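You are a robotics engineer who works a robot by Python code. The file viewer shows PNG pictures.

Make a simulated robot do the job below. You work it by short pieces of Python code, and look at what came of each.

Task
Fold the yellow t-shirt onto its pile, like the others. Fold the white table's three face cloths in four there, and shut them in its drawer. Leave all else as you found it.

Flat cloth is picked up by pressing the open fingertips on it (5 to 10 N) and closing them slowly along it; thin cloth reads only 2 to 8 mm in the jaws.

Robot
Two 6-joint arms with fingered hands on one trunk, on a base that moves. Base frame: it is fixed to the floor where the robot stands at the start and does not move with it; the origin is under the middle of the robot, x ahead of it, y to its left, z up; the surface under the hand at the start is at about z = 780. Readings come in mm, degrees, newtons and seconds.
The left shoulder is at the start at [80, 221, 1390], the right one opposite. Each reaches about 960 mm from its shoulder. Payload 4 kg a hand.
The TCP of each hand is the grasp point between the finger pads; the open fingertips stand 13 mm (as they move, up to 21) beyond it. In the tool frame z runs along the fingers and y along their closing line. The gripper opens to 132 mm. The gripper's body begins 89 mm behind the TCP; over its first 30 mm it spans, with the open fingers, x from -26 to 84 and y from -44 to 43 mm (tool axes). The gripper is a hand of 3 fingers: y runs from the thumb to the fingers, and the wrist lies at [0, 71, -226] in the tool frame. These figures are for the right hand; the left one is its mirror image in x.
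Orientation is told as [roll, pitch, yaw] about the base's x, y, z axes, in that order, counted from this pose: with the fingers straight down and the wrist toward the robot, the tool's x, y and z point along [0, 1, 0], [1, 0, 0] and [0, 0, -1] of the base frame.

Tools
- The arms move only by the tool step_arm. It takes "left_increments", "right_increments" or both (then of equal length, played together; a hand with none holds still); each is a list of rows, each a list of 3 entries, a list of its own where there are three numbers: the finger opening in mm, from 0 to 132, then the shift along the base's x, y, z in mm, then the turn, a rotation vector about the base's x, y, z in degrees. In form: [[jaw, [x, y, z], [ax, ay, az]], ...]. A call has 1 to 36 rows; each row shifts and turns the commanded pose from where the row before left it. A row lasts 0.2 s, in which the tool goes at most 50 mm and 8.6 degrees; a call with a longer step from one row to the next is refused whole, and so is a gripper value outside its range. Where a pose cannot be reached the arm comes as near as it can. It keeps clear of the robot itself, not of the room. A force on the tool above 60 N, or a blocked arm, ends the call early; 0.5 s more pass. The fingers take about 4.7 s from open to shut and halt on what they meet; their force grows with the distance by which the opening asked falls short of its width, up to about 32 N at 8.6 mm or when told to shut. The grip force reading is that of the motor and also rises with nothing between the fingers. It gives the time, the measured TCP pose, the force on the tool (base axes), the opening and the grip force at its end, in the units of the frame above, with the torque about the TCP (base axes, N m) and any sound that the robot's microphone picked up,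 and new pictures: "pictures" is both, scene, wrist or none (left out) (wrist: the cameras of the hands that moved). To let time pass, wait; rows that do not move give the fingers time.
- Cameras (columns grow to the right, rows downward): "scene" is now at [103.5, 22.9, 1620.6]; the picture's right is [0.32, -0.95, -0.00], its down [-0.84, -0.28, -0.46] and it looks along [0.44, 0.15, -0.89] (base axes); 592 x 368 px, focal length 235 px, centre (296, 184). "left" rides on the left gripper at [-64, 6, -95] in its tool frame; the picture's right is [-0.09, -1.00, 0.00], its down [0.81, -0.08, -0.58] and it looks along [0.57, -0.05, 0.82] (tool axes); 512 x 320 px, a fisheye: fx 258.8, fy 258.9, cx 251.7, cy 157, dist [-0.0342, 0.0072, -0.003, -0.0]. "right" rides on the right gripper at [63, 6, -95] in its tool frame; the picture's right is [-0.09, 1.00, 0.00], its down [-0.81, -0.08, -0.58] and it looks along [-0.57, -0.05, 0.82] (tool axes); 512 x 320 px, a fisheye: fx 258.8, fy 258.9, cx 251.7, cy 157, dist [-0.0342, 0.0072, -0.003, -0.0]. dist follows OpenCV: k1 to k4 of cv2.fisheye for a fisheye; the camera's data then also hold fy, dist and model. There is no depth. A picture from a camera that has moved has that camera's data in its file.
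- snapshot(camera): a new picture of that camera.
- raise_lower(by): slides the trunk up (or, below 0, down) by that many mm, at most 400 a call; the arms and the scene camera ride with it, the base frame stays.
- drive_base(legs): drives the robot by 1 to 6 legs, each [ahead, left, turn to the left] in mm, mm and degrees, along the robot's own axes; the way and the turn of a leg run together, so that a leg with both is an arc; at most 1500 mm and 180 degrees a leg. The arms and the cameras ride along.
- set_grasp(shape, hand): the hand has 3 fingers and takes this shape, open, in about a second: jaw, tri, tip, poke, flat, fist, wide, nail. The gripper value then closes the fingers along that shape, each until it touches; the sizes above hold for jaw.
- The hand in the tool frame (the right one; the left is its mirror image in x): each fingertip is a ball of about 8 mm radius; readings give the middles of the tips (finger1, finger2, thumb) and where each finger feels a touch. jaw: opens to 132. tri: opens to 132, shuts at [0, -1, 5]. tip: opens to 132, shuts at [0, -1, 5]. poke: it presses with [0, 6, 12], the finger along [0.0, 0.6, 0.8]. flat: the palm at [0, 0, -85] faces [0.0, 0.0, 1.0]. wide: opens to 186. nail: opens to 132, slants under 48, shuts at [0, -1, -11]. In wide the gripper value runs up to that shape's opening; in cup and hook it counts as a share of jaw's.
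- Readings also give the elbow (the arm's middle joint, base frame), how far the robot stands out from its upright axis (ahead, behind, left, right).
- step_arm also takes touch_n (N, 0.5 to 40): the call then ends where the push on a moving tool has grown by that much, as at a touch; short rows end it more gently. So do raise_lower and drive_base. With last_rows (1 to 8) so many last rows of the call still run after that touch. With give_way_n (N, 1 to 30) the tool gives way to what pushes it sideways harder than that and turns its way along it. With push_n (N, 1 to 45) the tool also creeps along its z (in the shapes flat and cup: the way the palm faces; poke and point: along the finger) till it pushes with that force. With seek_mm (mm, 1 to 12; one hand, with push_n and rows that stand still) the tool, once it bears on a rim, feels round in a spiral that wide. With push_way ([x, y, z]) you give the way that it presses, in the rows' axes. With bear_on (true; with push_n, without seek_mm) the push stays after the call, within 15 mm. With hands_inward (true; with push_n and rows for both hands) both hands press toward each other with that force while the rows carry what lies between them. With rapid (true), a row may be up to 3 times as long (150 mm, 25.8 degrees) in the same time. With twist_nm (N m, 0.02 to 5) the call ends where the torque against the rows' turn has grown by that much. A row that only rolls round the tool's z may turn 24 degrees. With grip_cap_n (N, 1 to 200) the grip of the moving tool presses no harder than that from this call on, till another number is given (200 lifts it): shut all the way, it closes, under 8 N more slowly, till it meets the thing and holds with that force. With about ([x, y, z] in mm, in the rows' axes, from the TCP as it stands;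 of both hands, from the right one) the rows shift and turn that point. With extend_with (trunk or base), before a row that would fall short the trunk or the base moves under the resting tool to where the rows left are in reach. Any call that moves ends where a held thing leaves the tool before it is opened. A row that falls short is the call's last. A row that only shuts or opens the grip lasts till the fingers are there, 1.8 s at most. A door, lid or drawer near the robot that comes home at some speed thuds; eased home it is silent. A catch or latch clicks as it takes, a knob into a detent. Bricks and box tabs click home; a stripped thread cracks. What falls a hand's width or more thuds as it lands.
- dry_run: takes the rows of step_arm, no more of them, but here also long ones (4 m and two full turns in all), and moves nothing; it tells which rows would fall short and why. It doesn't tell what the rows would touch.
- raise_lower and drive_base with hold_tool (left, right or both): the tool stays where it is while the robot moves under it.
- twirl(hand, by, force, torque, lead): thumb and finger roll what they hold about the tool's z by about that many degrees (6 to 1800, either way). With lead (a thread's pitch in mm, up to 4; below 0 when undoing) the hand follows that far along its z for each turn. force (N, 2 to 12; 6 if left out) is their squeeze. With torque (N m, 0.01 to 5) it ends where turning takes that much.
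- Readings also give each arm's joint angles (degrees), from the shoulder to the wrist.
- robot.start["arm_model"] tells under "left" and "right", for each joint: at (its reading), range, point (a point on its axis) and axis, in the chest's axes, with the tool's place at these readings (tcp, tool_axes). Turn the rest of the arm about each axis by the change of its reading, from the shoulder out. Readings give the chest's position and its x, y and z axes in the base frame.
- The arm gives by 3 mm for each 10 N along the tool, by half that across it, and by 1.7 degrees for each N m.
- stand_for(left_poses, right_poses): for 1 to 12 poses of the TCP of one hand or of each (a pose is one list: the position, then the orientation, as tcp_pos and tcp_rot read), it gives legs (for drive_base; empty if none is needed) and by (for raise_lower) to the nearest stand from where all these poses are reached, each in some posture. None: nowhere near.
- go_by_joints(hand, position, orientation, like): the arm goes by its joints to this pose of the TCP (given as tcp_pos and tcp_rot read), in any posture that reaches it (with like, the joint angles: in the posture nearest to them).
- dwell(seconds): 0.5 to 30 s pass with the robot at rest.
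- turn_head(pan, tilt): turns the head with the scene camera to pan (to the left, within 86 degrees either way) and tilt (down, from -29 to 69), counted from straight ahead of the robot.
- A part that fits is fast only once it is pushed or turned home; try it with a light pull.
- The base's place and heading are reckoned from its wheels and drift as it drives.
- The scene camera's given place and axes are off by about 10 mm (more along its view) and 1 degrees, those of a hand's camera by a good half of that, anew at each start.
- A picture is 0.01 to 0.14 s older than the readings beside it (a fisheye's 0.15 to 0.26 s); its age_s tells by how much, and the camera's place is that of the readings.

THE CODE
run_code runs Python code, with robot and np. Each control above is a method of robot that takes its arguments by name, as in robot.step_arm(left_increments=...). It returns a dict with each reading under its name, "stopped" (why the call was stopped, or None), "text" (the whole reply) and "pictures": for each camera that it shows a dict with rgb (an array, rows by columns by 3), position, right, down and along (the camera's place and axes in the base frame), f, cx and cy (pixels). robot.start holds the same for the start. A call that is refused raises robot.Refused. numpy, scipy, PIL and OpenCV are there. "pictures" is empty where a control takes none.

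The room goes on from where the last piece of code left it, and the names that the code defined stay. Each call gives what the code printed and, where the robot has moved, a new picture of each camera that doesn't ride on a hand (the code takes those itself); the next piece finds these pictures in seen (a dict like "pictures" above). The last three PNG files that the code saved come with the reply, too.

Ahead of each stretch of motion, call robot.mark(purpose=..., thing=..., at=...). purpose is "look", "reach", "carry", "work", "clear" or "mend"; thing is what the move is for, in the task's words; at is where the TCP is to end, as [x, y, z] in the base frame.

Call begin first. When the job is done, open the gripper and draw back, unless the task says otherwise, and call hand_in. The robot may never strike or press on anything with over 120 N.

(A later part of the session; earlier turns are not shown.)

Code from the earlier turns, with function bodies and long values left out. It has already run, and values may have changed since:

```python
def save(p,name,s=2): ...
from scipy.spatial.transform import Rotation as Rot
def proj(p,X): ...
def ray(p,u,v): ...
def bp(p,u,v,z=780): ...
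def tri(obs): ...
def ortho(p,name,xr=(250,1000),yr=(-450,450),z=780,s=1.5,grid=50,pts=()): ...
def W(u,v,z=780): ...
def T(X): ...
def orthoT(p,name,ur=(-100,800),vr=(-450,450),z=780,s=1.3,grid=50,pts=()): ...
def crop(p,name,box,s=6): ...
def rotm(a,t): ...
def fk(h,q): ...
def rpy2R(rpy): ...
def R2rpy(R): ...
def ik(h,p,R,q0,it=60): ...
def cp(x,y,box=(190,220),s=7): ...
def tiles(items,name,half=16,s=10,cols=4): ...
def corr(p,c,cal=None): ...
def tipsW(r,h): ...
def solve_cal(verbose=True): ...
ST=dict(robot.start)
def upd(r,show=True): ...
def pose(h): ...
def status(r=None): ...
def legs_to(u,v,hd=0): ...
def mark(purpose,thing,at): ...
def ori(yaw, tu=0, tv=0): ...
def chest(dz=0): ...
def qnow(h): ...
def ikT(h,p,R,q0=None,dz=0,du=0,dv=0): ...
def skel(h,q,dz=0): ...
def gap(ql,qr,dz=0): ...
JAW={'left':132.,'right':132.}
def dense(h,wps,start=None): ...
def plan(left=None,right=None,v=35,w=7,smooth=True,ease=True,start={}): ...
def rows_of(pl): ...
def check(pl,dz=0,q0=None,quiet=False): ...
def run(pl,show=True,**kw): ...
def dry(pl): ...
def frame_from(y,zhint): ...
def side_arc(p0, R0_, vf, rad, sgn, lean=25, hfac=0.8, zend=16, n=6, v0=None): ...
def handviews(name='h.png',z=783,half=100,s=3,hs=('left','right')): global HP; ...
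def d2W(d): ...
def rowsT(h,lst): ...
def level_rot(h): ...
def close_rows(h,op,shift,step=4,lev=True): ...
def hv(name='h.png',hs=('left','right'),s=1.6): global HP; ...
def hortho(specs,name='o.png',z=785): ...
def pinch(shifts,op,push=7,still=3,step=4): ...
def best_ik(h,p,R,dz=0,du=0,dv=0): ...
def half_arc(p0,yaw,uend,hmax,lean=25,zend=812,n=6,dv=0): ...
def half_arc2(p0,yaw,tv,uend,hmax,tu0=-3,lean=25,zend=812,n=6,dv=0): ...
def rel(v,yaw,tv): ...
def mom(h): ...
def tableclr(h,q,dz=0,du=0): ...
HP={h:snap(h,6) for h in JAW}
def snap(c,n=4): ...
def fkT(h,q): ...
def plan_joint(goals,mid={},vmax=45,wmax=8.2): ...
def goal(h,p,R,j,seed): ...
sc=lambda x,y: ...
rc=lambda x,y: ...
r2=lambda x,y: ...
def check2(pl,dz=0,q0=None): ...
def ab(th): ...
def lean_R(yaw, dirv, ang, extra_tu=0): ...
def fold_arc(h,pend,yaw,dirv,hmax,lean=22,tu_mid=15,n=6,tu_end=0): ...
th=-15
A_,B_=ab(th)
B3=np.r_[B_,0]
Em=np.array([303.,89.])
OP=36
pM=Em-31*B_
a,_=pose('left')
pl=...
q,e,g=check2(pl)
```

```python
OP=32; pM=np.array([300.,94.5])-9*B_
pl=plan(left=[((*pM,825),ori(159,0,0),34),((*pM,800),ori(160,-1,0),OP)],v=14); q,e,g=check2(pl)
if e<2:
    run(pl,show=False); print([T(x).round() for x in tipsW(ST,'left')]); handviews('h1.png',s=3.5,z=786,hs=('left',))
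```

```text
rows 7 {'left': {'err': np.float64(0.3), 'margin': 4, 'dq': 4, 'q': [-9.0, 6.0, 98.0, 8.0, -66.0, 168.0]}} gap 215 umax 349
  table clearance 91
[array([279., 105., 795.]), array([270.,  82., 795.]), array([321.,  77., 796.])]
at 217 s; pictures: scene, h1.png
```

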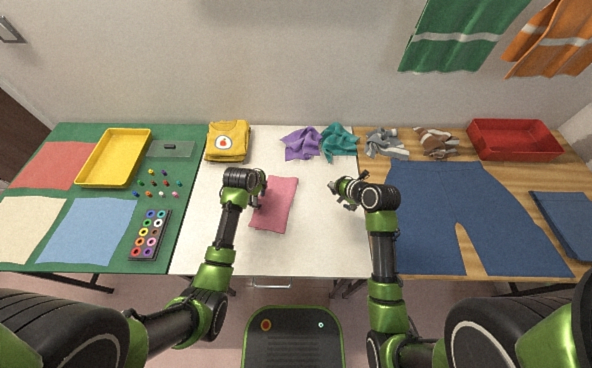

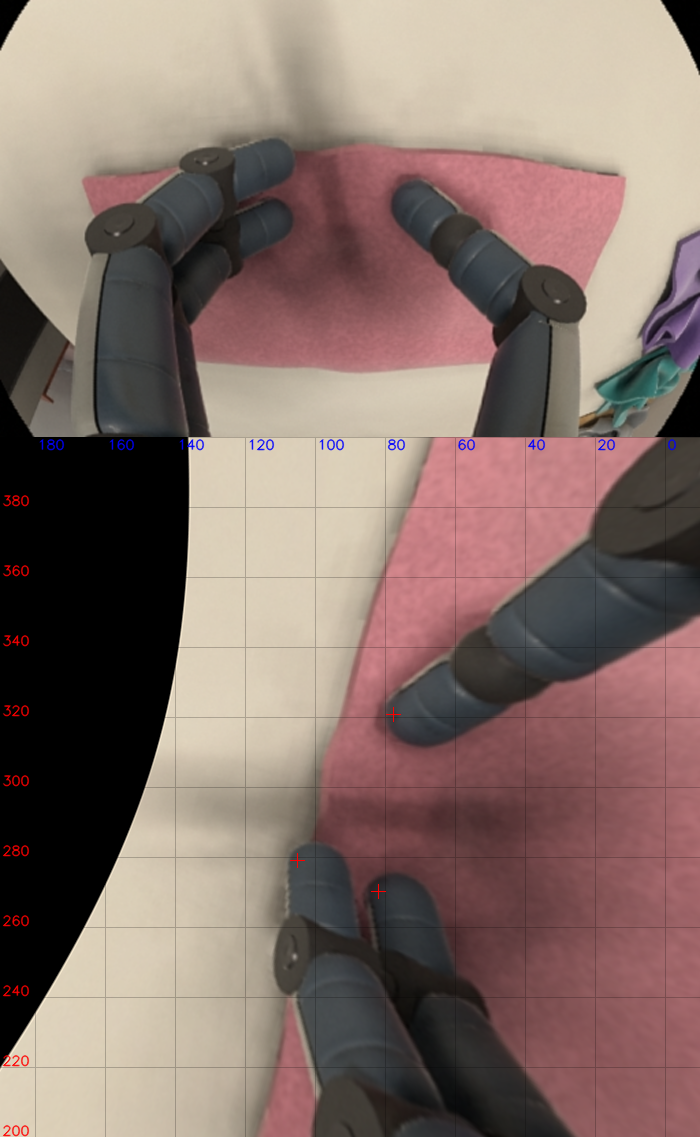

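```python
a,_=pose('left')
run(plan(left=[(a+3*B3+[0,0,-1],None,OP)],v=9,ease=False),show=False)
pinch({'left':[0,0]},OP,push=7,still=3)
a,_=pose('left')
pl=plan(left=[(a-14*B3+[0,0,42],ori(156,3,-5)),(a-62*B3+[0,0,88],ori(150,5,-10))],v=14); q,e,g=check2(pl)
if e<2 and g>10:
    run(pl); handviews(s=3.5,z=786); S=snap('scene',6); orthoT(S,'o.png',ur=(50,500),vr=(-200,280),z=786,s=2)
```

```text
t=222.6 stop=None
 l p=[298.4  88.8 794.9] rpy=[  0.  -1. 160.] w=14.0 gf=31.8 F=[-1.5  0.8  7.1]
 r p=[ 259.6 -210.3  885.6] rpy=[  14.   11. -129.] w=38.8 gf=0.0 F=[ 0.1  0.7 -0.6]
 {'left_mean force': [-0.56, 0.38, 6.0], 'right_mean force': [0.21, 1.1, -0.63], "left joints allow a turn about the tool's z of": [100.0, 0.0], 'stops so far': 1}
left [[-12.6, 9.0, 2.6], [11.8, 11.9, 3.4], [0.3, -7.6, 0.2]]
rows 10 {'left': {'err': np.float64(0.3), 'margin': 5, 'dq': 2, 'q': [-11.0, 4.0, 112.0, 21.0, -70.0, 164.0]}} gap 177 umax 340
  table clearance 91
t=225.0 stop=None
 l p=[282.   29.1 880.8] rpy=[  6.   9. 151.] w=12.2 gf=32.3 F=[ 0.3  0.5 -0.2]
 r p=[ 259.9 -210.3  885.5] rpy=[  14.   11. -129.] w=38.8 gf=0.0 F=[-0.2  0.9 -0.7]
 {"left joints allow a turn about the tool's z of": [80.0, 0.0], 'stops so far': 1}
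at 225 s; pictures: scene, h.png, o.png
```

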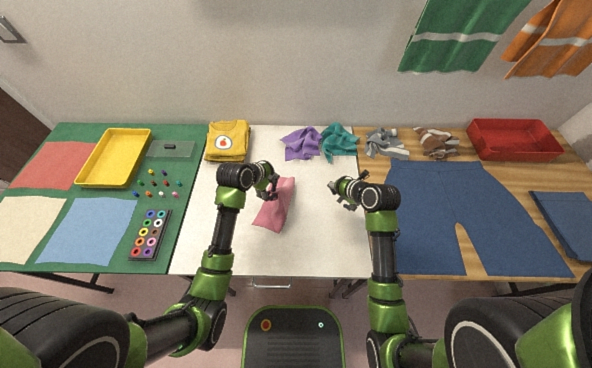

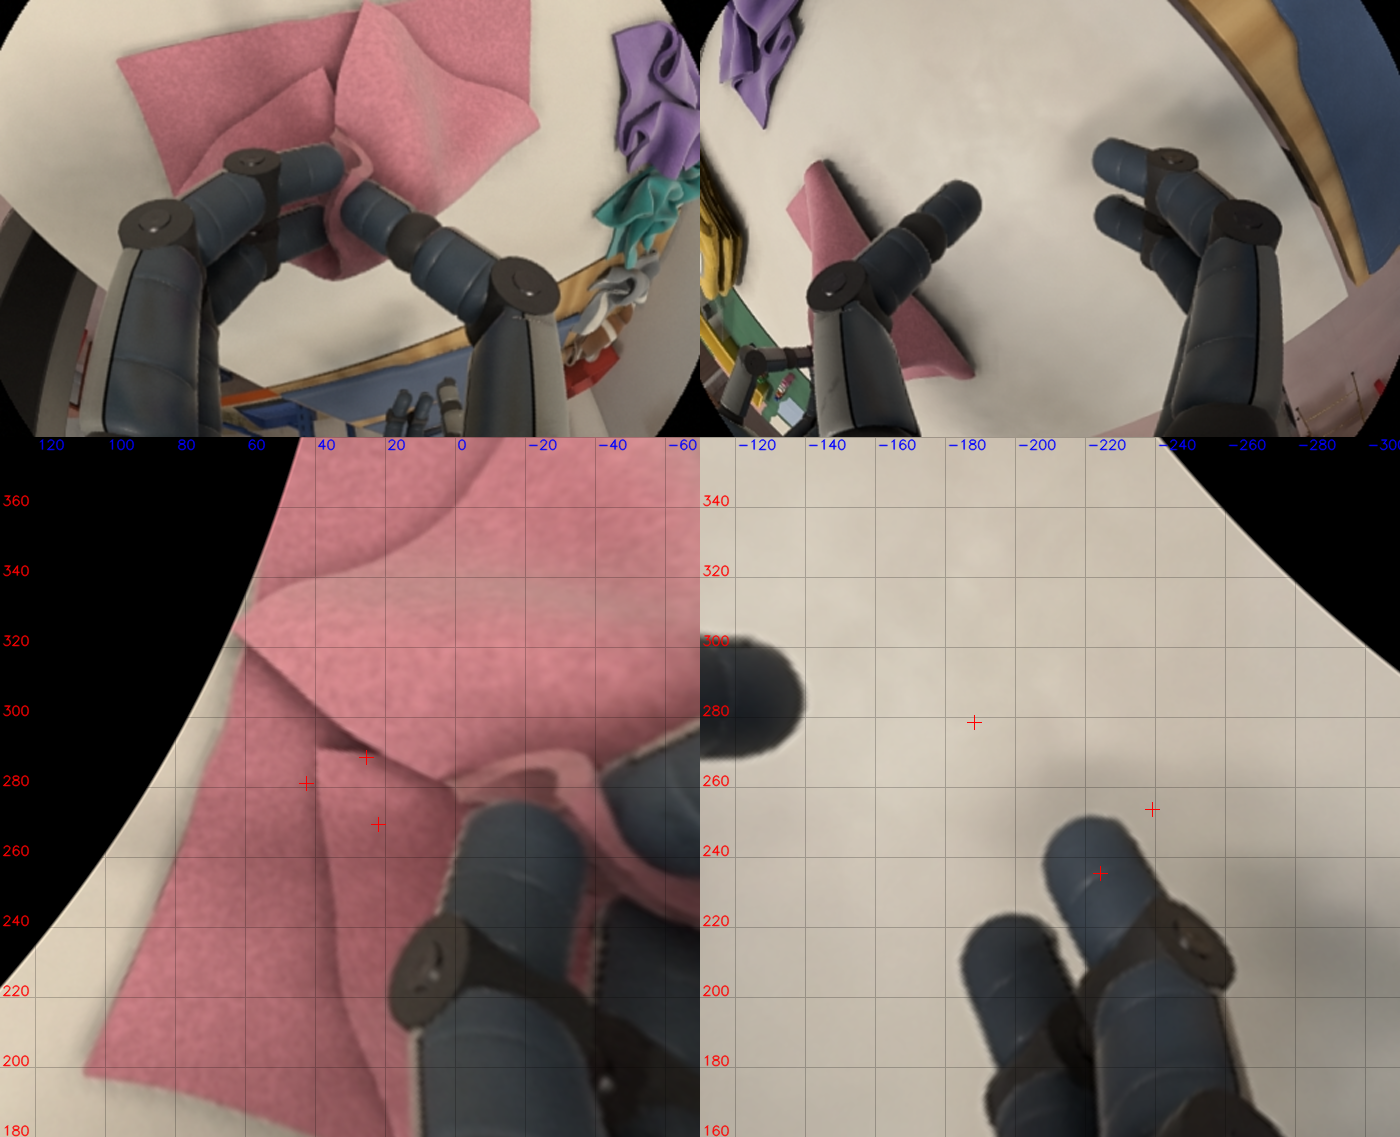

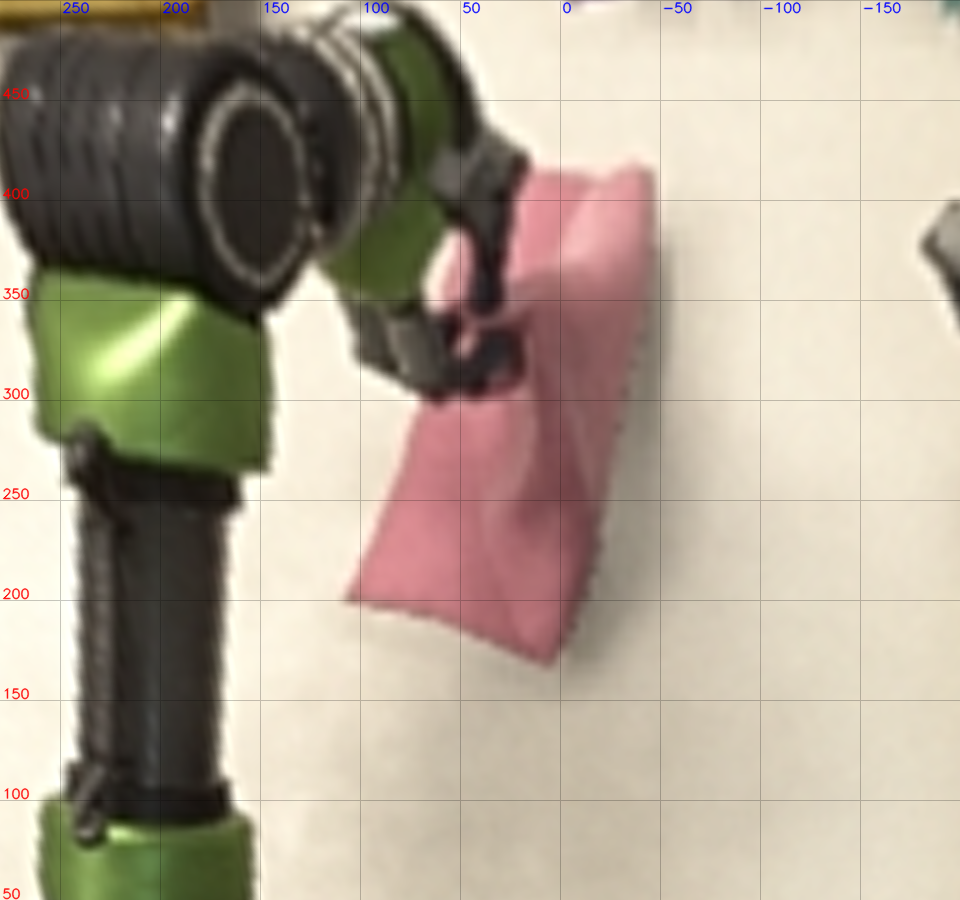

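```python
a,_=pose('left')
pl=plan(left=[(a-60*B3+[0,0,10],ori(142,6,0)),(a-140*B3+[0,0,-15],ori(134,5,10)),(a-200*B3+[0,0,-52],ori(128,3,18))],
        right=[((190,-280,890),ori(-120,20),38),((130,-320,885),ori(-112,22),36),((110,-320,880),ori(-110,22),36)],v=18); q,e,g=check2(pl)
if e<2 and g>10:
    run(pl); hv(); S=snap('scene',6); orthoT(S,'o.png',ur=(50,500),vr=(-280,200),z=786,s=2)
```

```text
rows 17 {'left': {'err': np.float64(0.3), 'margin': 4, 'dq': 4, 'q': [-46.0, 19.0, 86.0, -8.0, -76.0, 168.0]}, 'right': {'err': np.float64(0.1), 'margin': 11, 'dq': 4, 'q': [34.0, -25.0, 136.0, 52.0, -99.0, 83.0]}} gap 88 umax 324
  table clearance 116
t=228.4 stop=None
 l p=[ 238.2 -137.   849.7] rpy=[-12.  -7. 132.] w=11.2 gf=32.1 F=[-0.7  0.4  0.4]
 r p=[ 122.3 -320.8  883.9] rpy=[  21.    8. -110.] w=35.7 gf=0.0 F=[-0.1  0.8 -0.6]
 {'right hand out of reach, approached as far as the arm can': "row 14 (row 14: the arm would meet the robot's body; short by 6.0 mm and 0.0 degrees)", "left joints allow a turn about the tool's z of": [90.0, 0.0], "right joints allow a turn about the tool's z of": [0.0, -20.0], 'stops so far': 1}
at 228 s; pictures: scene, h.png, o.png
```

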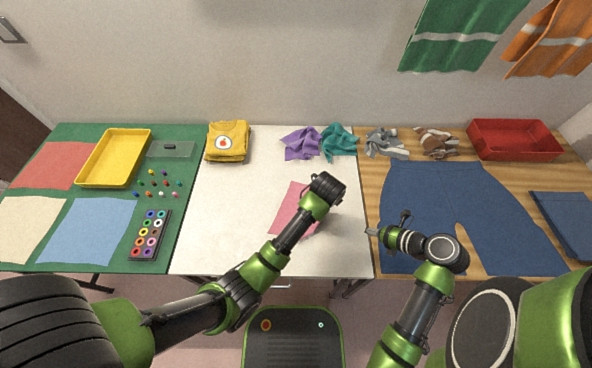

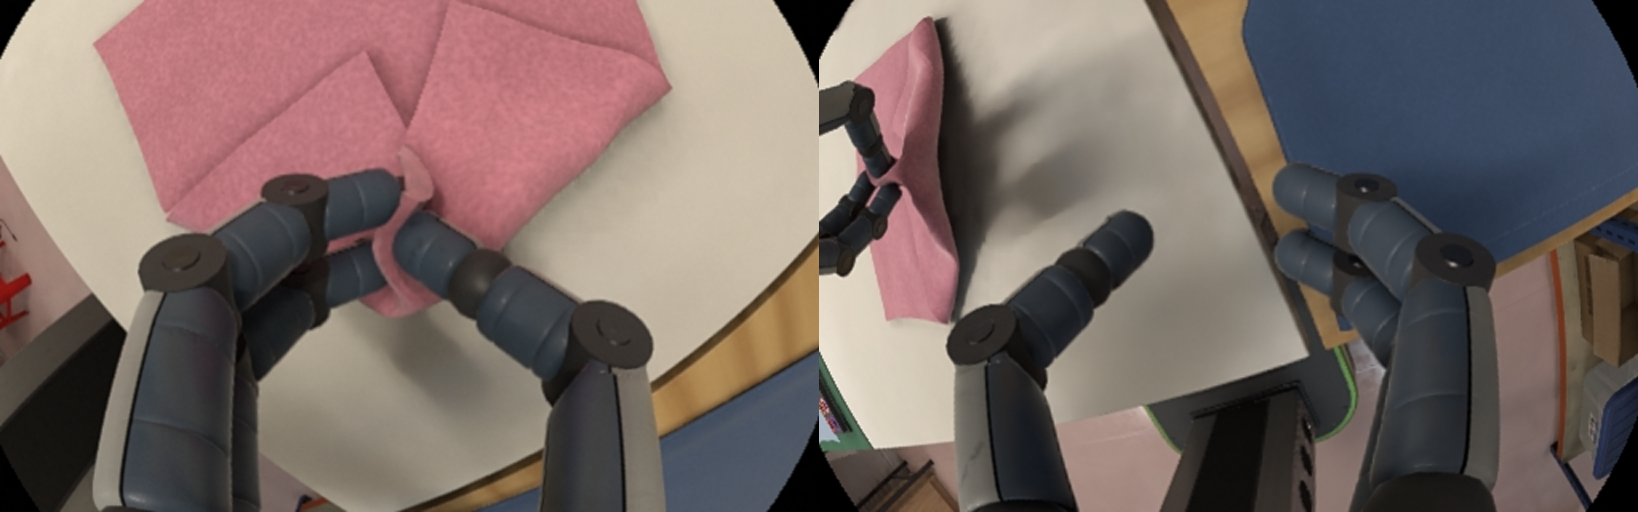

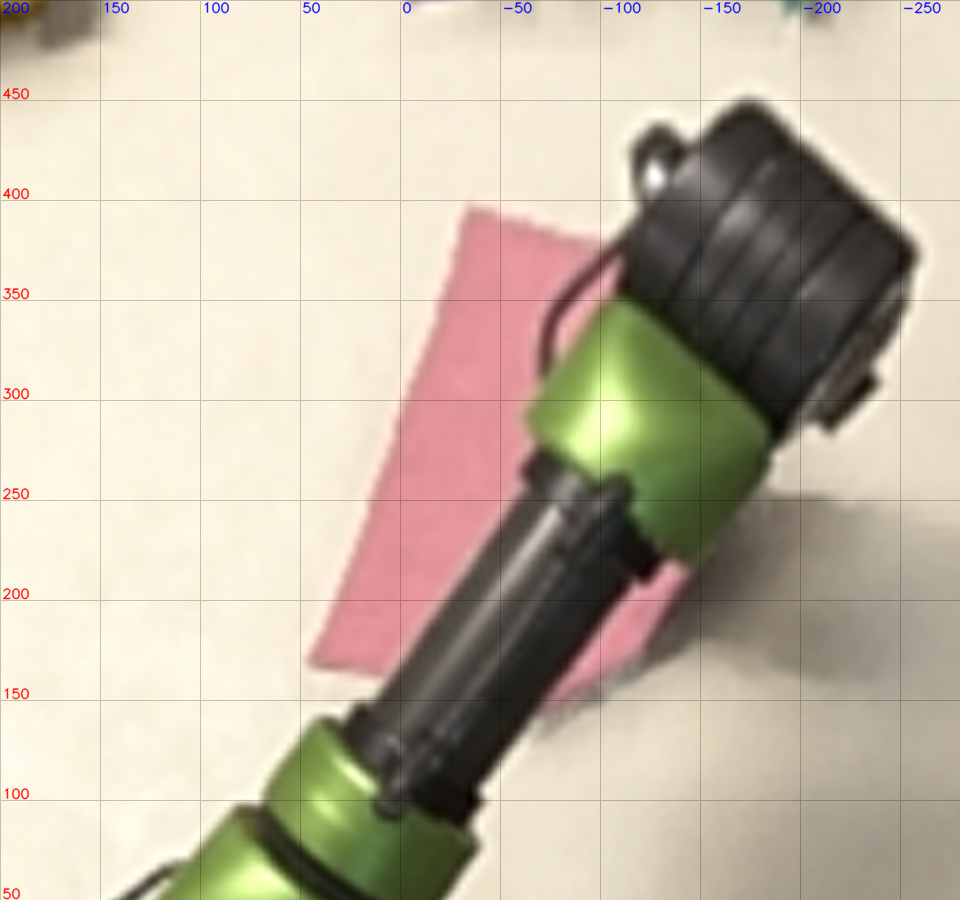

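```python
a,_=pose('left')
pl=plan(left=[(a-12*B3+[0,0,-8],ori(130,4,14),0),(a-22*B3+[0,0,0],ori(128,4,10),40),(a+[40,-10,55],ori(112,12,0),40),((345,-140,900),ori(90,16,0),38)],v=22); q,e,g=check2(pl)
if e<2 and g>10:
    run(pl); hv(); S=snap('scene',6); orthoT(S,'o.png',ur=(20,480),vr=(-320,160),z=786,s=2)
```

```text
rows 16 {'left': {'err': np.float64(0.2), 'margin': 4, 'dq': 9, 'q': [-28.0, 24.0, 88.0, 29.0, -80.0, 115.0]}} gap 103 umax 402
  table clearance 130
t=232.3 stop=None
 l p=[ 345.1 -139.3  900. ] rpy=[-16.  -0.  90.] w=36.8 gf=0.1 F=[ 0.1  0.8 -0.1]
 r p=[ 122.3 -320.7  883.9] rpy=[  21.    8. -110.] w=35.7 gf=0.0 F=[ 0.1  0.4 -0.5]
 {"left joints allow a turn about the tool's z of": [60.0, -50.0], 'stops so far': 1}
at 232 s; pictures: scene, h.png, o.png
```

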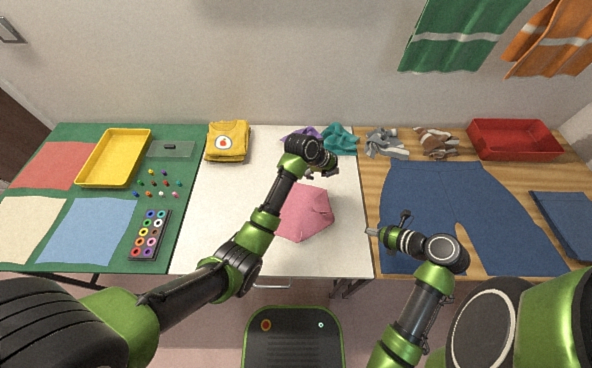

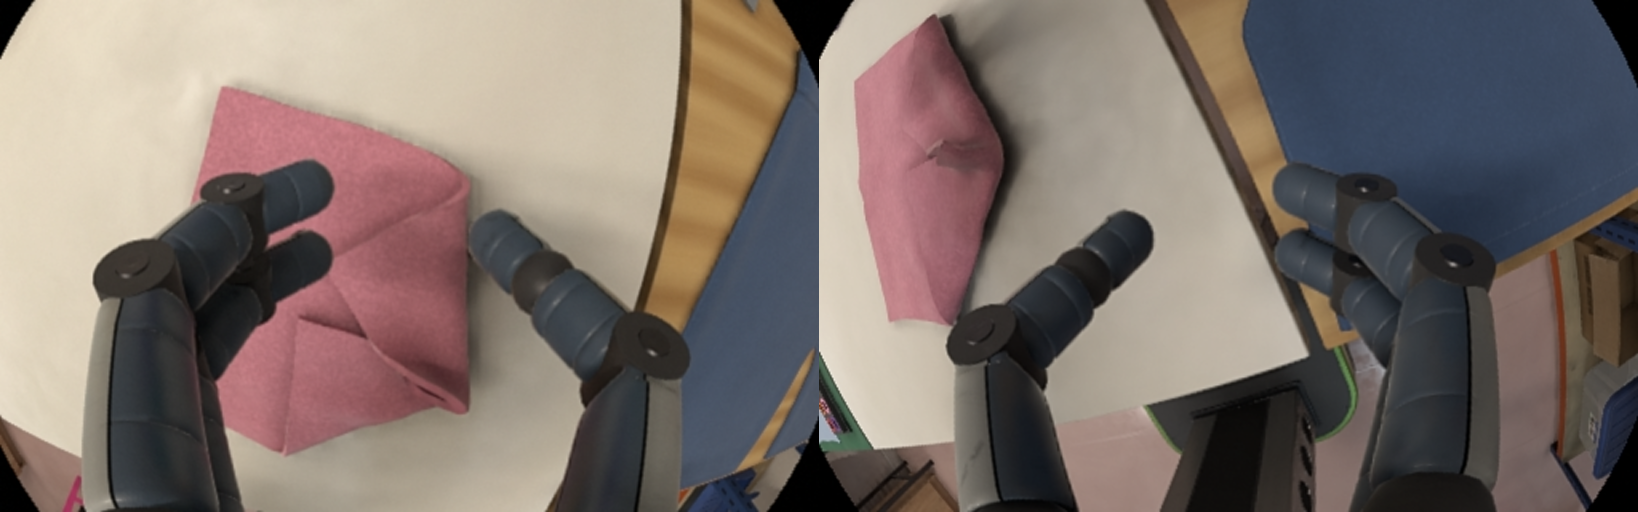

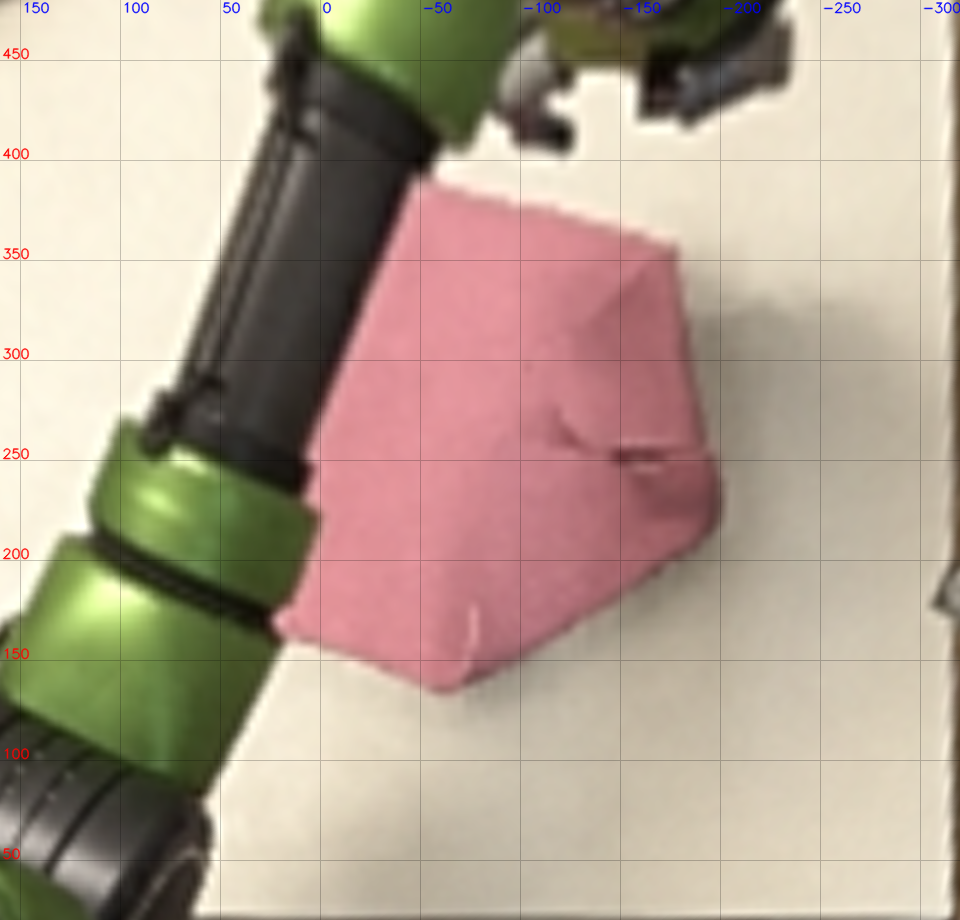

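```python
th=-16.5; A_,B_=ab(th); B3=np.r_[B_,0]; A3=np.r_[A_,0]; OP=36
NL=np.array([163.,25]); FL=np.array([391.,-44])
pN=NL+24*A_-31*B_; pF=FL-24*A_-31*B_
pl=plan(left=[((270,20,895),ori(86,18),OP),((195,10,860),ori(80,14),OP),((*pN,822),ori(90+th),OP)],right=[((220,-300,890),ori(-112,20),OP),((330,-180,870),ori(-110,10),OP),((*pF,822),ori(-90+th),OP)],v=35)
q,e,g=check2(pl)
a=np.r_[pN-14*B_,795]; b=np.r_[pF-14*B_,795]
def Z(z): return np.array([0,0,z])
def hang_path(p,yaw,sg,tl):
    return [(p-25*B3+Z(110),ori(yaw+sg*8,tl*.6)),(p+10*B3+Z(225),ori(yaw+sg*14,tl)),(p+45*B3+Z(225),ori(yaw+sg*14,tl)),(p-10*B3+Z(170),ori(yaw+sg*12,tl*.85)),(p-120*B3+Z(85),ori(yaw+sg*6,tl*.5)),(p-50*B3+Z(62),ori(yaw+sg*3,tl*.3)),(p+Z(12),ori(yaw,0))]
pf=plan(left=hang_path(a,90+th,1,38),right=hang_path(b,-90+th,-1,25),v=20,start={'left':(a,ori(90+th)),'right':(b,ori(-90+th))})
check2(pf,q0=q);
```

```text
rows 16 {'left': {'err': np.float64(0.2), 'margin': 11, 'dq': 6, 'q': [-18.0, 3.0, 105.0, 41.0, -104.0, 102.0]}, 'right': {'err': np.float64(0.3), 'margin': 12, 'dq': 7, 'q': [-14.0, 24.0, 77.0, 34.0, -79.0, 122.0]}} gap 61 umax 442
  table clearance 113
rows 34 {'left': {'err': np.float64(0.3), 'margin': 1, 'dq': 6, 'q': [-20.0, 2.0, 103.0, 41.0, -100.0, 102.0]}, 'right': {'err': np.float64(0.3), 'margin': 30, 'dq': 6, 'q': [-13.0, 22.0, 77.0, 34.0, -78.0, 119.0]}} gap 43 umax 438
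  table clearance 93
at 232 s; pictures: none, as the robot has not moved
```

```python
mark('mend','pink face cloth',(*pN,797))
dry(pl); run(pl); handviews(s=3.5,z=786)
```

```text
every row is in reach
left fingertips at the last pose, as now bent (base frame): [[546.0, 76.0, 816.0], [526.0, 90.0, 817.0], [504.0, 38.0, 817.0]]
right fingertips at the last pose, as now bent (base frame): [[671.0, -77.0, 817.0], [651.0, -64.0, 817.0], [691.0, -27.0, 818.0]]
t=236.0 stop=None
 l p=[177.  -11.2 822.3] rpy=[-0. -0. 73.] w=35.0 gf=0.1 F=[0.9 1.4 0. ]
 r p=[358.9 -65.9 822. ] rpy=[   0.   -0. -106.] w=35.7 gf=0.1 F=[ 0.2 -0.  -0.3]
 {"left joints allow a turn about the tool's z of": [20.0, -70.0], "right joints allow a turn about the tool's z of": [40.0, -70.0], 'stops so far': 1}
at 236 s; pictures: scene, h.png
```

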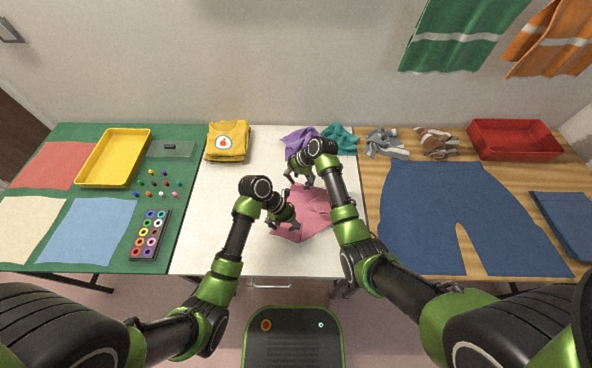

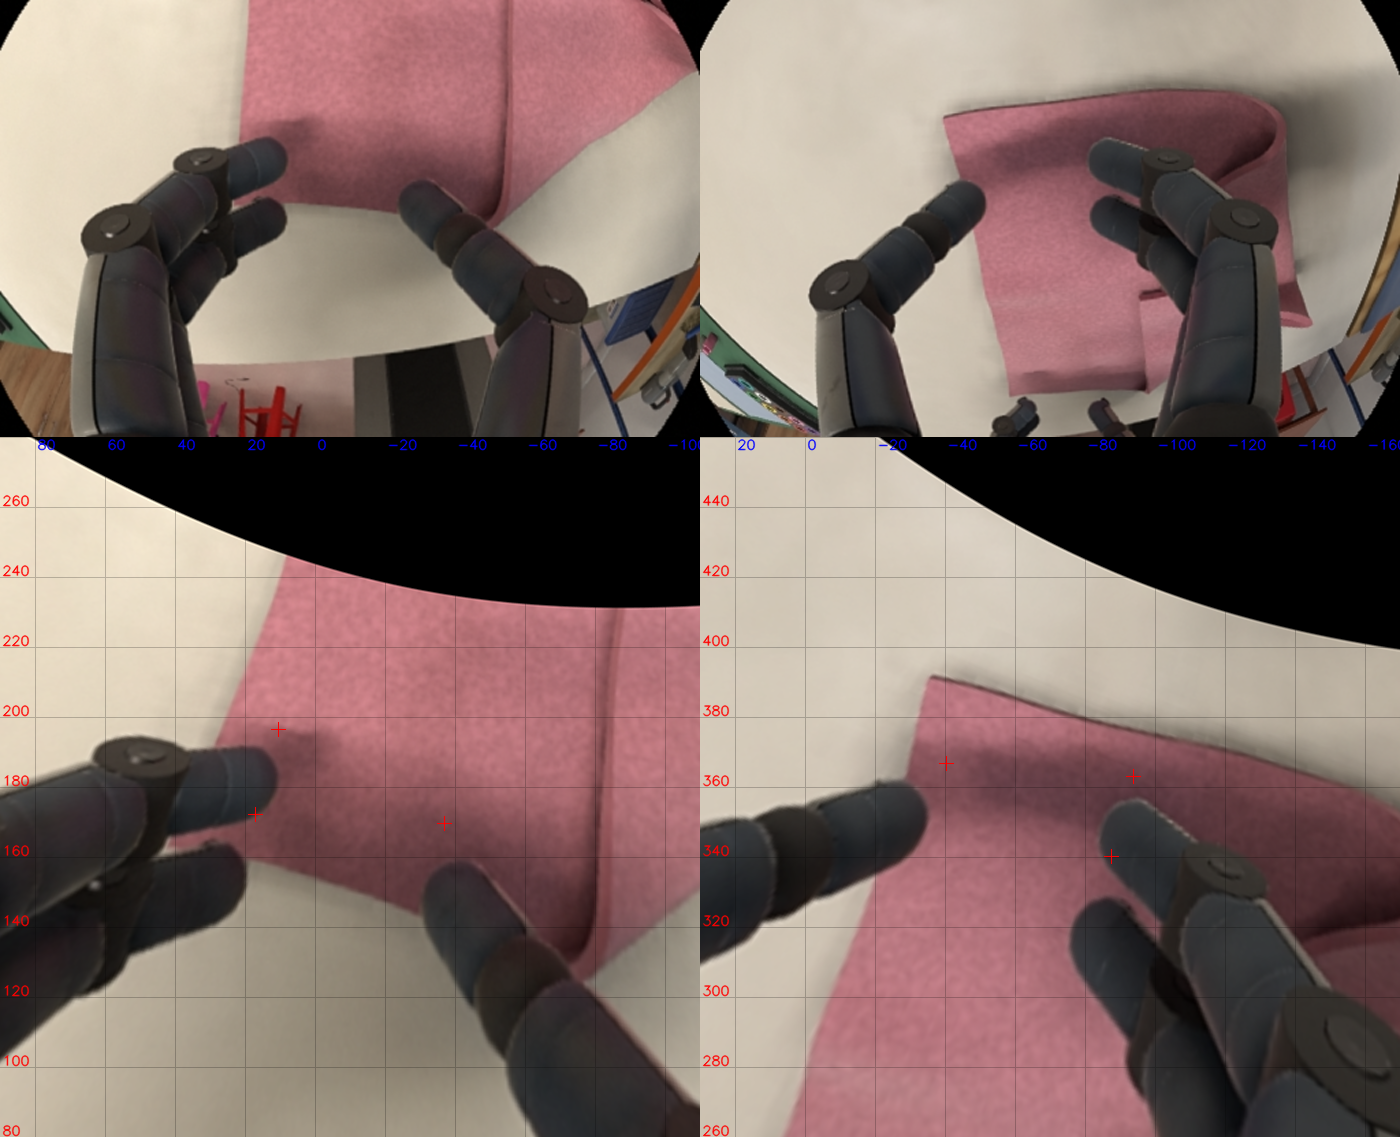

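```python
a,_=pose('left'); b,_=pose('right')
pl=plan(left=[(np.r_[a[:2]+12*B_,800],ori(90+th,0,-1),OP)],right=[(np.r_[b[:2]+4*B_,800],ori(-90+th,0,-1),OP)],v=9,ease=False); run(pl,show=False)
pinch({'left':-B_*14,'right':-B_*14},OP,push=7,still=4); hv('h1.png')
a,_=pose('left'); b,_=pose('right'); PA,PB=a.copy(),b.copy()
wl=hang_path(a,90+th,1,40); wr=hang_path(b,-90+th,-1,25)
pl=plan(left=wl[:3],right=wr[:3],v=22); q,e,g=check2(pl)
if e<2 and g>10 and min(ST['left_grip_width'],ST['right_grip_width'])>6:
    run(pl); hv(); S=snap('scene',6); crop(S,'c.png',(220,120,380,270),6)
```

```text
t=240.6 stop=None
 l p=[176.8 -12.8 794.2] rpy=[-0.  1. 74.] w=6.6 gf=32.1 F=[1.6 2.8 7. ]
 r p=[356.8 -74.9 794. ] rpy=[   0.   -0. -107.] w=14.7 gf=31.6 F=[0.3 2.  6.5]
 {'left_mean force': [2.8, 1.8, 6.27], 'right_mean force': [0.75, 2.23, 6.72], "left joints allow a turn about the tool's z of": [20.0, -70.0], "right joints allow a turn about the tool's z of": [40.0, -90.0], 'stops so far': 1}
left [[-12.6, 4.7, 2.9], [12.1, 0.7, 1.2], [-0.1, -2.3, -0.8]]
right [[12.3, 9.7, 2.4], [-12.2, 9.4, 3.6], [-1.0, -6.6, -0.8]]
rows 15 {'left': {'err': np.float64(0.1), 'margin': 1, 'dq': 5, 'q': [-18.0, -10.0, 146.0, 28.0, -89.0, 102.0]}, 'right': {'err': np.float64(0.3), 'margin': 32, 'dq': 6, 'q': [-22.0, 20.0, 110.0, 16.0, -77.0, 140.0]}} gap 63 umax 436
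  table clearance 92
t=241.8 stop=stopped in row 4 (left hand): the held thing left the tool; the commanded pose is now the measured one
 l p=[170.7 -30.4 844.5] rpy=[-11.  -1.  78.] w=0.0 gf=5.7 F=[ 0.5  1.  -0.5]
 r p=[350.9 -93.3 843.1] rpy=[   7.    2. -110.] w=14.3 gf=32.1 F=[ 0.   0.2 -1. ]
 {"left joints allow a turn about the tool's z of": [30.0, -60.0], "right joints allow a turn about the tool's z of": [40.0, -60.0], 'stops so far': 1, 'stopped in row 4 (left hand)': 'the held thing left the tool; the commanded pose is now the measured one'}
at 242 s; pictures: scene, h1.png, h.png, c.png
```

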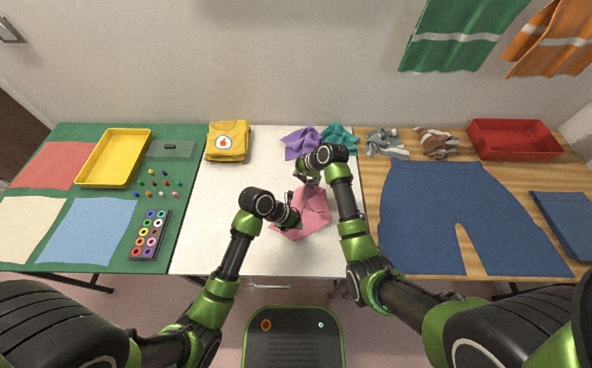

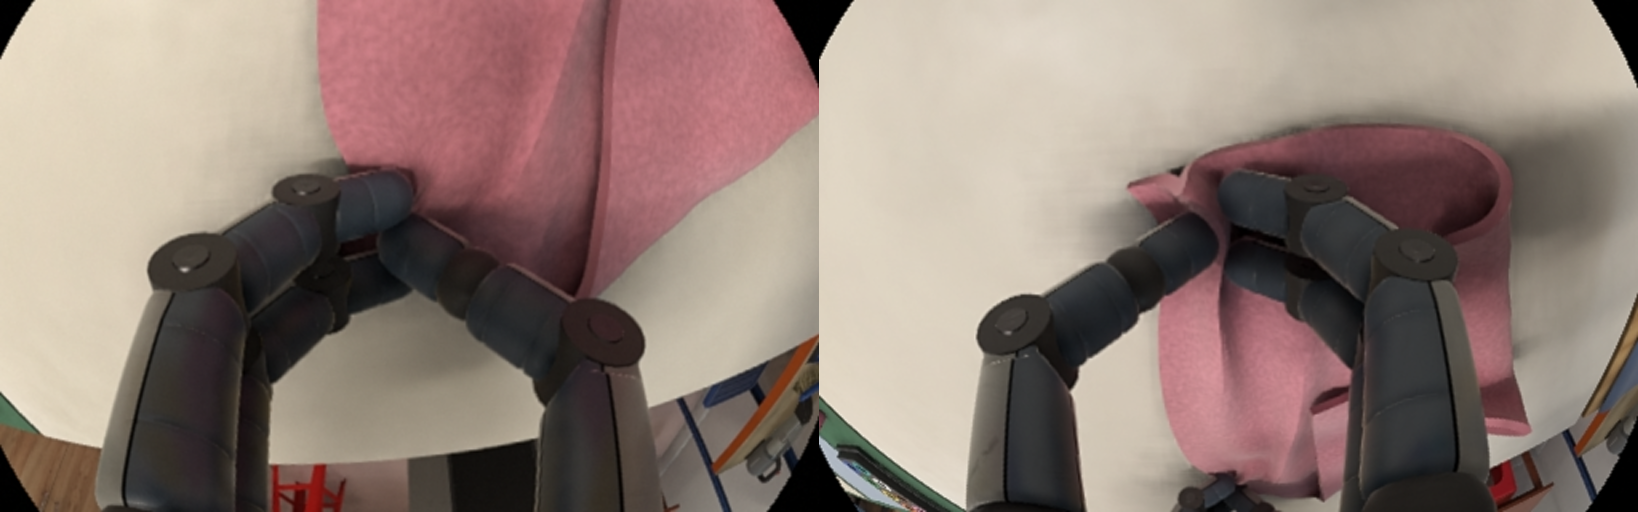

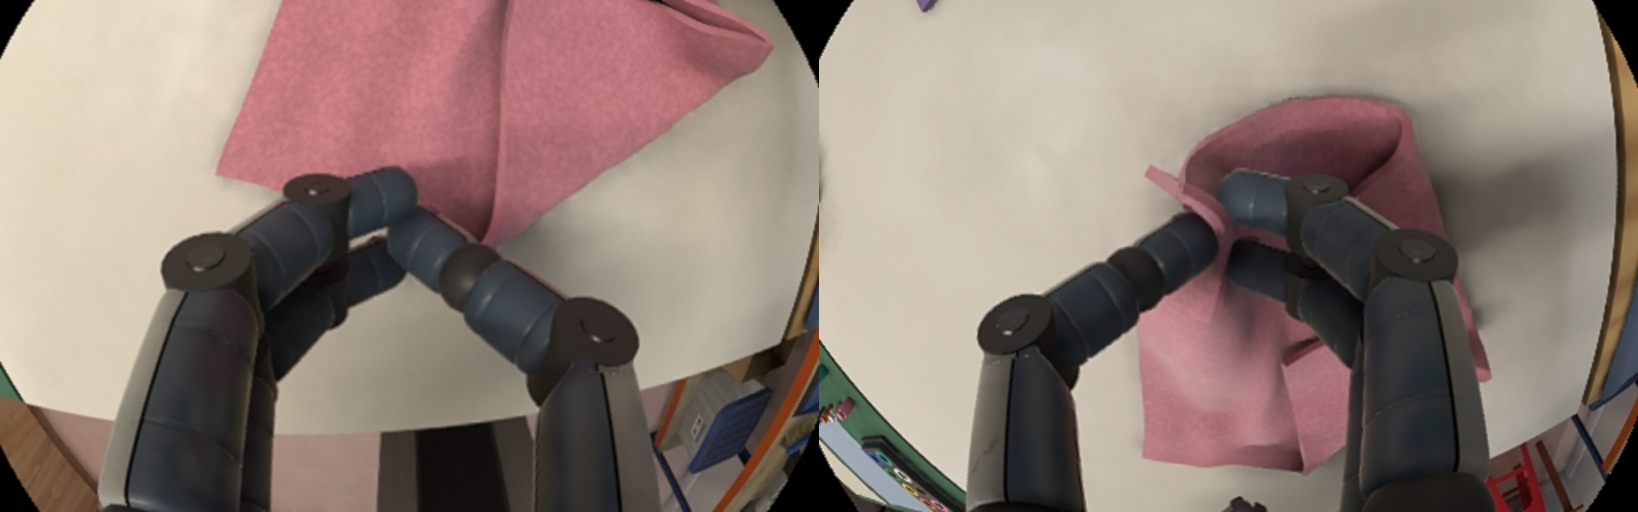

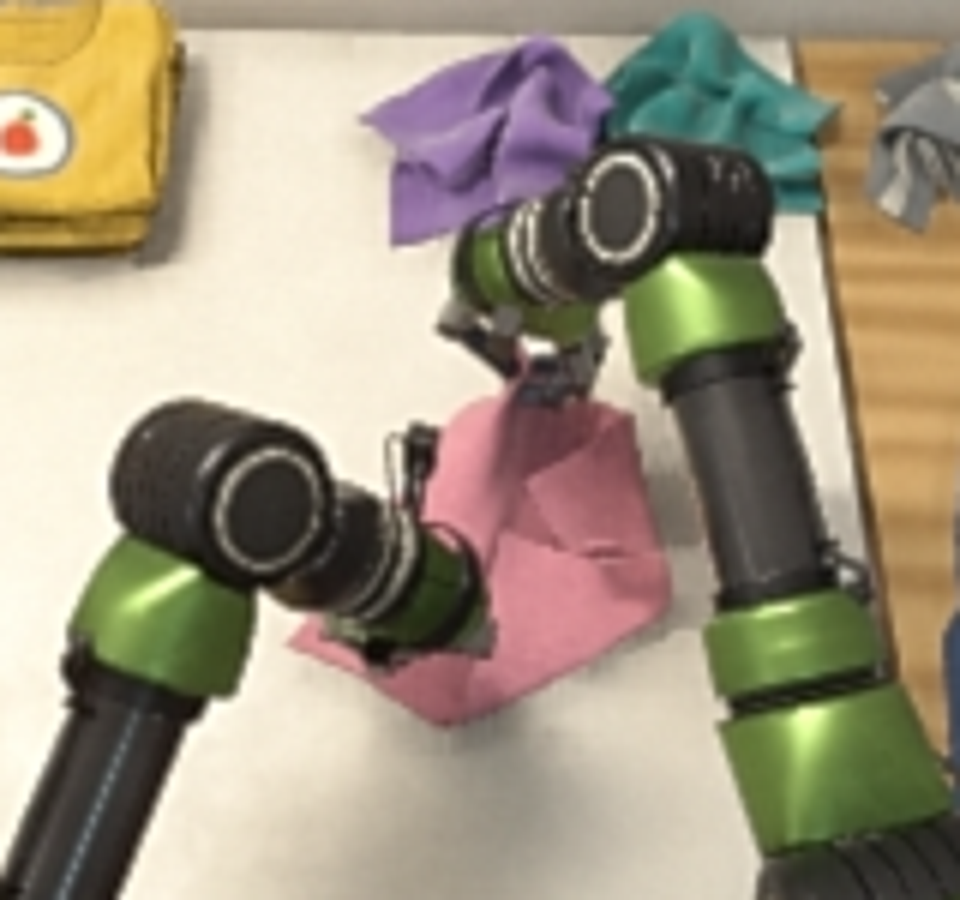

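```python
JAW['left']=0
def lev(yaw,dz=0.6,op=36):
    # vertical hand at yaw, tipped so that the thumb stands dz lower than the fingers
    R=rpy2R([0,0,yaw]); ang=(1.3+dz)/(op+16); return Rot.from_rotvec(np.cross(R[:,1],[0,0,1.])*ang).as_matrix()@R
R=lev(73); print((R@np.array([0,26,5.2]))[2],(R@np.array([0,-26,3.9]))[2])
c=T(bp(HP['left'],217/1.6,174/1.6,786)); e1=T(bp(HP['left'],262/1.6,60/1.6,787)); print(c,e1)
d=(e1-c)[:2]; thl=np.degrees(np.arctan2(d[1],d[0])); print(thl); A1,B1=ab(thl)
pN=c[:2]+26*A1-32*B1
pl=plan(left=[((*pN+[0,0],822),lev(90+thl),30),((*pN,800),lev(90+thl),OP)],v=14); q,e,g=check2(pl)
if e<2 and g>10:
    run(pl); handviews(s=3.5,z=786)
```

```text
-4.246740602578394 -4.847185553980978
[187.77828117  47.33842914 786.        ] [230.60764437  16.76787883 787.        ]
-35.518316208613385
rows 9 {'left': {'err': np.float64(1.4), 'margin': 0, 'dq': 5, 'q': [-17.0, 6.0, 98.0, 39.0, -113.0, 83.0]}} gap 50 umax 279
  table clearance 92
t=244.1 stop=None
 l p=[190.3   6.1 800. ] rpy=[-0. -2. 54.] w=35.7 gf=0.0 F=[1.  1.  0.5]
 r p=[351.  -93.6 842.8] rpy=[   6.    2. -110.] w=14.3 gf=32.1 F=[ 0.4  0.  -0.9]
 {"left joints allow a turn about the tool's z of": [0.0, -90.0], 'stops so far': 1}
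at 244 s; pictures: scene, h.png
```

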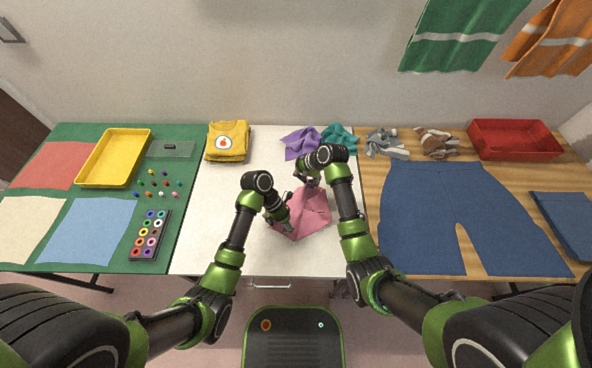

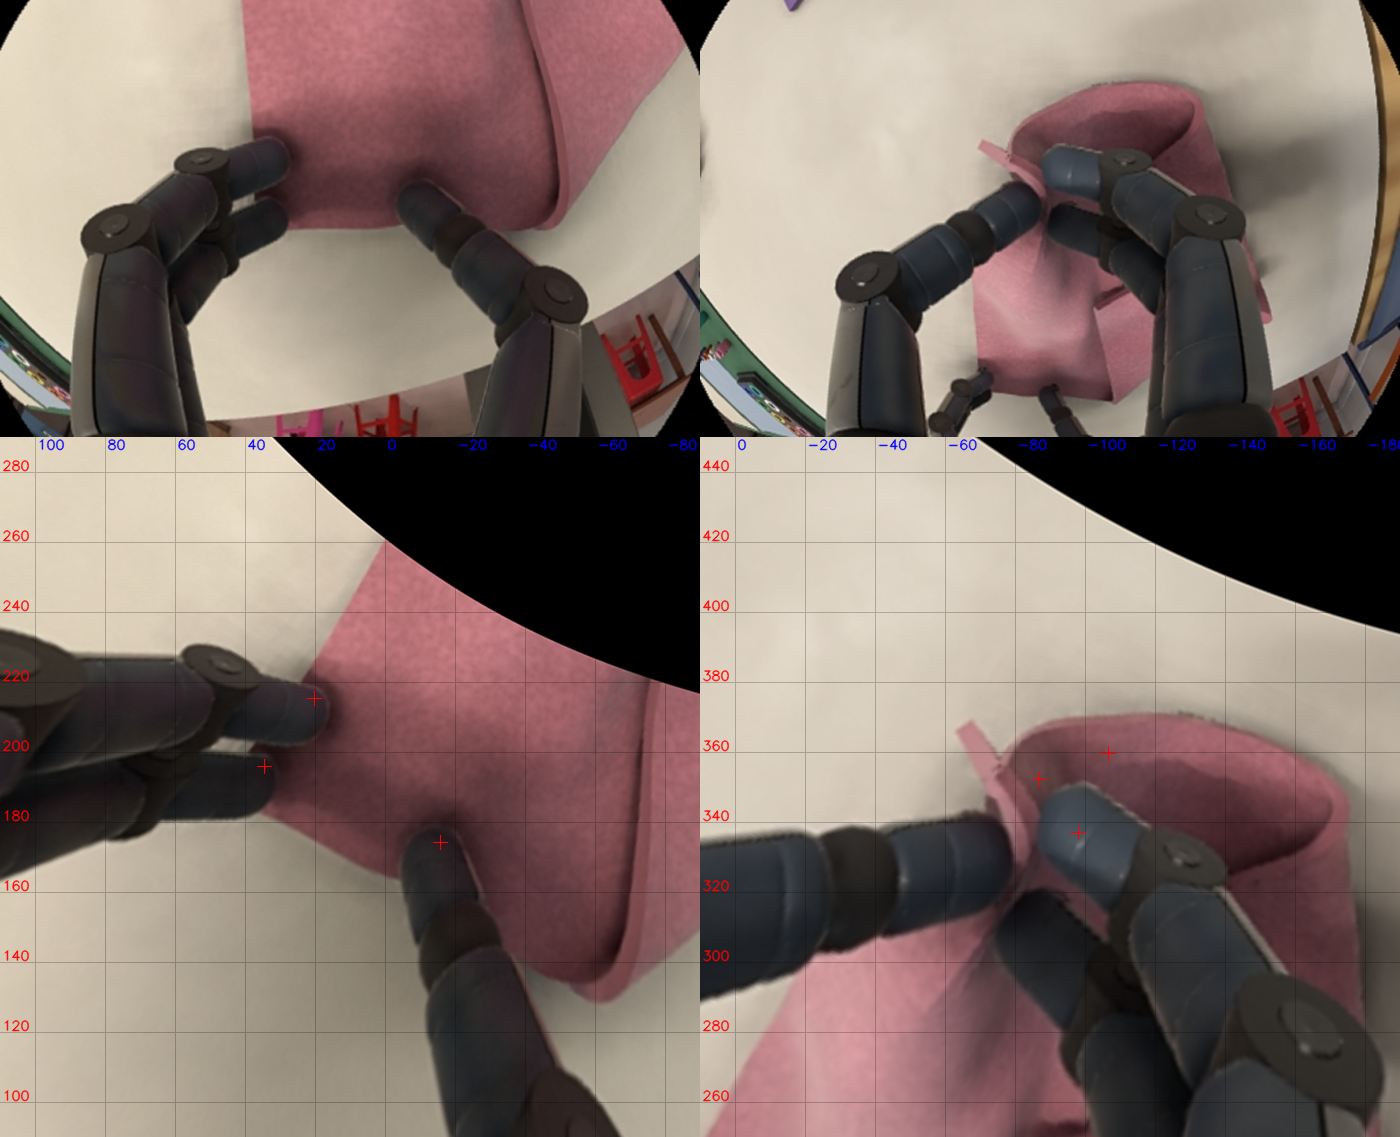

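```python
pinch({'left':-B1*14},OP,push=7,still=4)
PA=PA-4*A3
wl=hang_path(PA,90+th,1,42); wr=hang_path(PB,-90+th,-1,25)
pl=plan(left=[(PA+Z(45)-10*B3,ori(68,14))]+wl[:3],right=[(PB+Z(55)-20*B3,ori(-110,8))]+wr[:3],v=22); q,e,g=check2(pl)
if e<2 and g>10 and min(ST['left_grip_width'],ST['right_grip_width'])>9:
    run(pl); hv(); S=snap('scene',6); crop(S,'c.png',(220,120,380,270),6)
```

```text
t=247.8 stop=None
 l p=[182.7  -5.  794.4] rpy=[-0. -2. 54.] w=9.8 gf=31.9 F=[3.  2.1 6.9]
 r p=[350.9 -93.5 843. ] rpy=[   7.    2. -110.] w=14.3 gf=31.8 F=[-0.   0.4 -0.9]
 {'left_mean force': [3.5, 1.26, 7.1], 'right_mean force': [0.16, 0.41, -0.71], "left joints allow a turn about the tool's z of": [0.0, -90.0], 'stops so far': 1}
left [[-12.0, 7.6, 3.3], [11.9, 7.1, 3.7], [0.6, -3.6, -1.3]]
rows 15 {'left': {'err': np.float64(2.0), 'margin': 0, 'dq': 6, 'q': [-19.0, -13.0, 147.0, 28.0, -87.0, 100.0]}, 'right': {'err': np.float64(0.3), 'margin': 32, 'dq': 4, 'q': [-23.0, 20.0, 111.0, 16.0, -77.0, 140.0]}} gap 62 umax 420
  table clearance 91
t=251.7 stop=None
 l p=[ 177.8    1.3 1015. ] rpy=[-41.  -2.  88.] w=9.1 gf=32.3 F=[-0.2 -0.1  0. ]
 r p=[ 362.5  -56.6 1018.9] rpy=[  22.   12. -118.] w=14.0 gf=31.7 F=[-0.3  0.6 -1. ]
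 {'left hand out of reach, approached as far as the arm can': 'row 13 (row 13: joint 3 at its end (1 is at the shoulder); short by 5.0 mm and 1.0 degrees)', "left joints allow a turn about the tool's z of": [30.0, 0.0], "right joints allow a turn about the tool's z of": [30.0, -60.0], 'stops so far': 1}
at 254 s; pictures: scene, h.png, c.png
```

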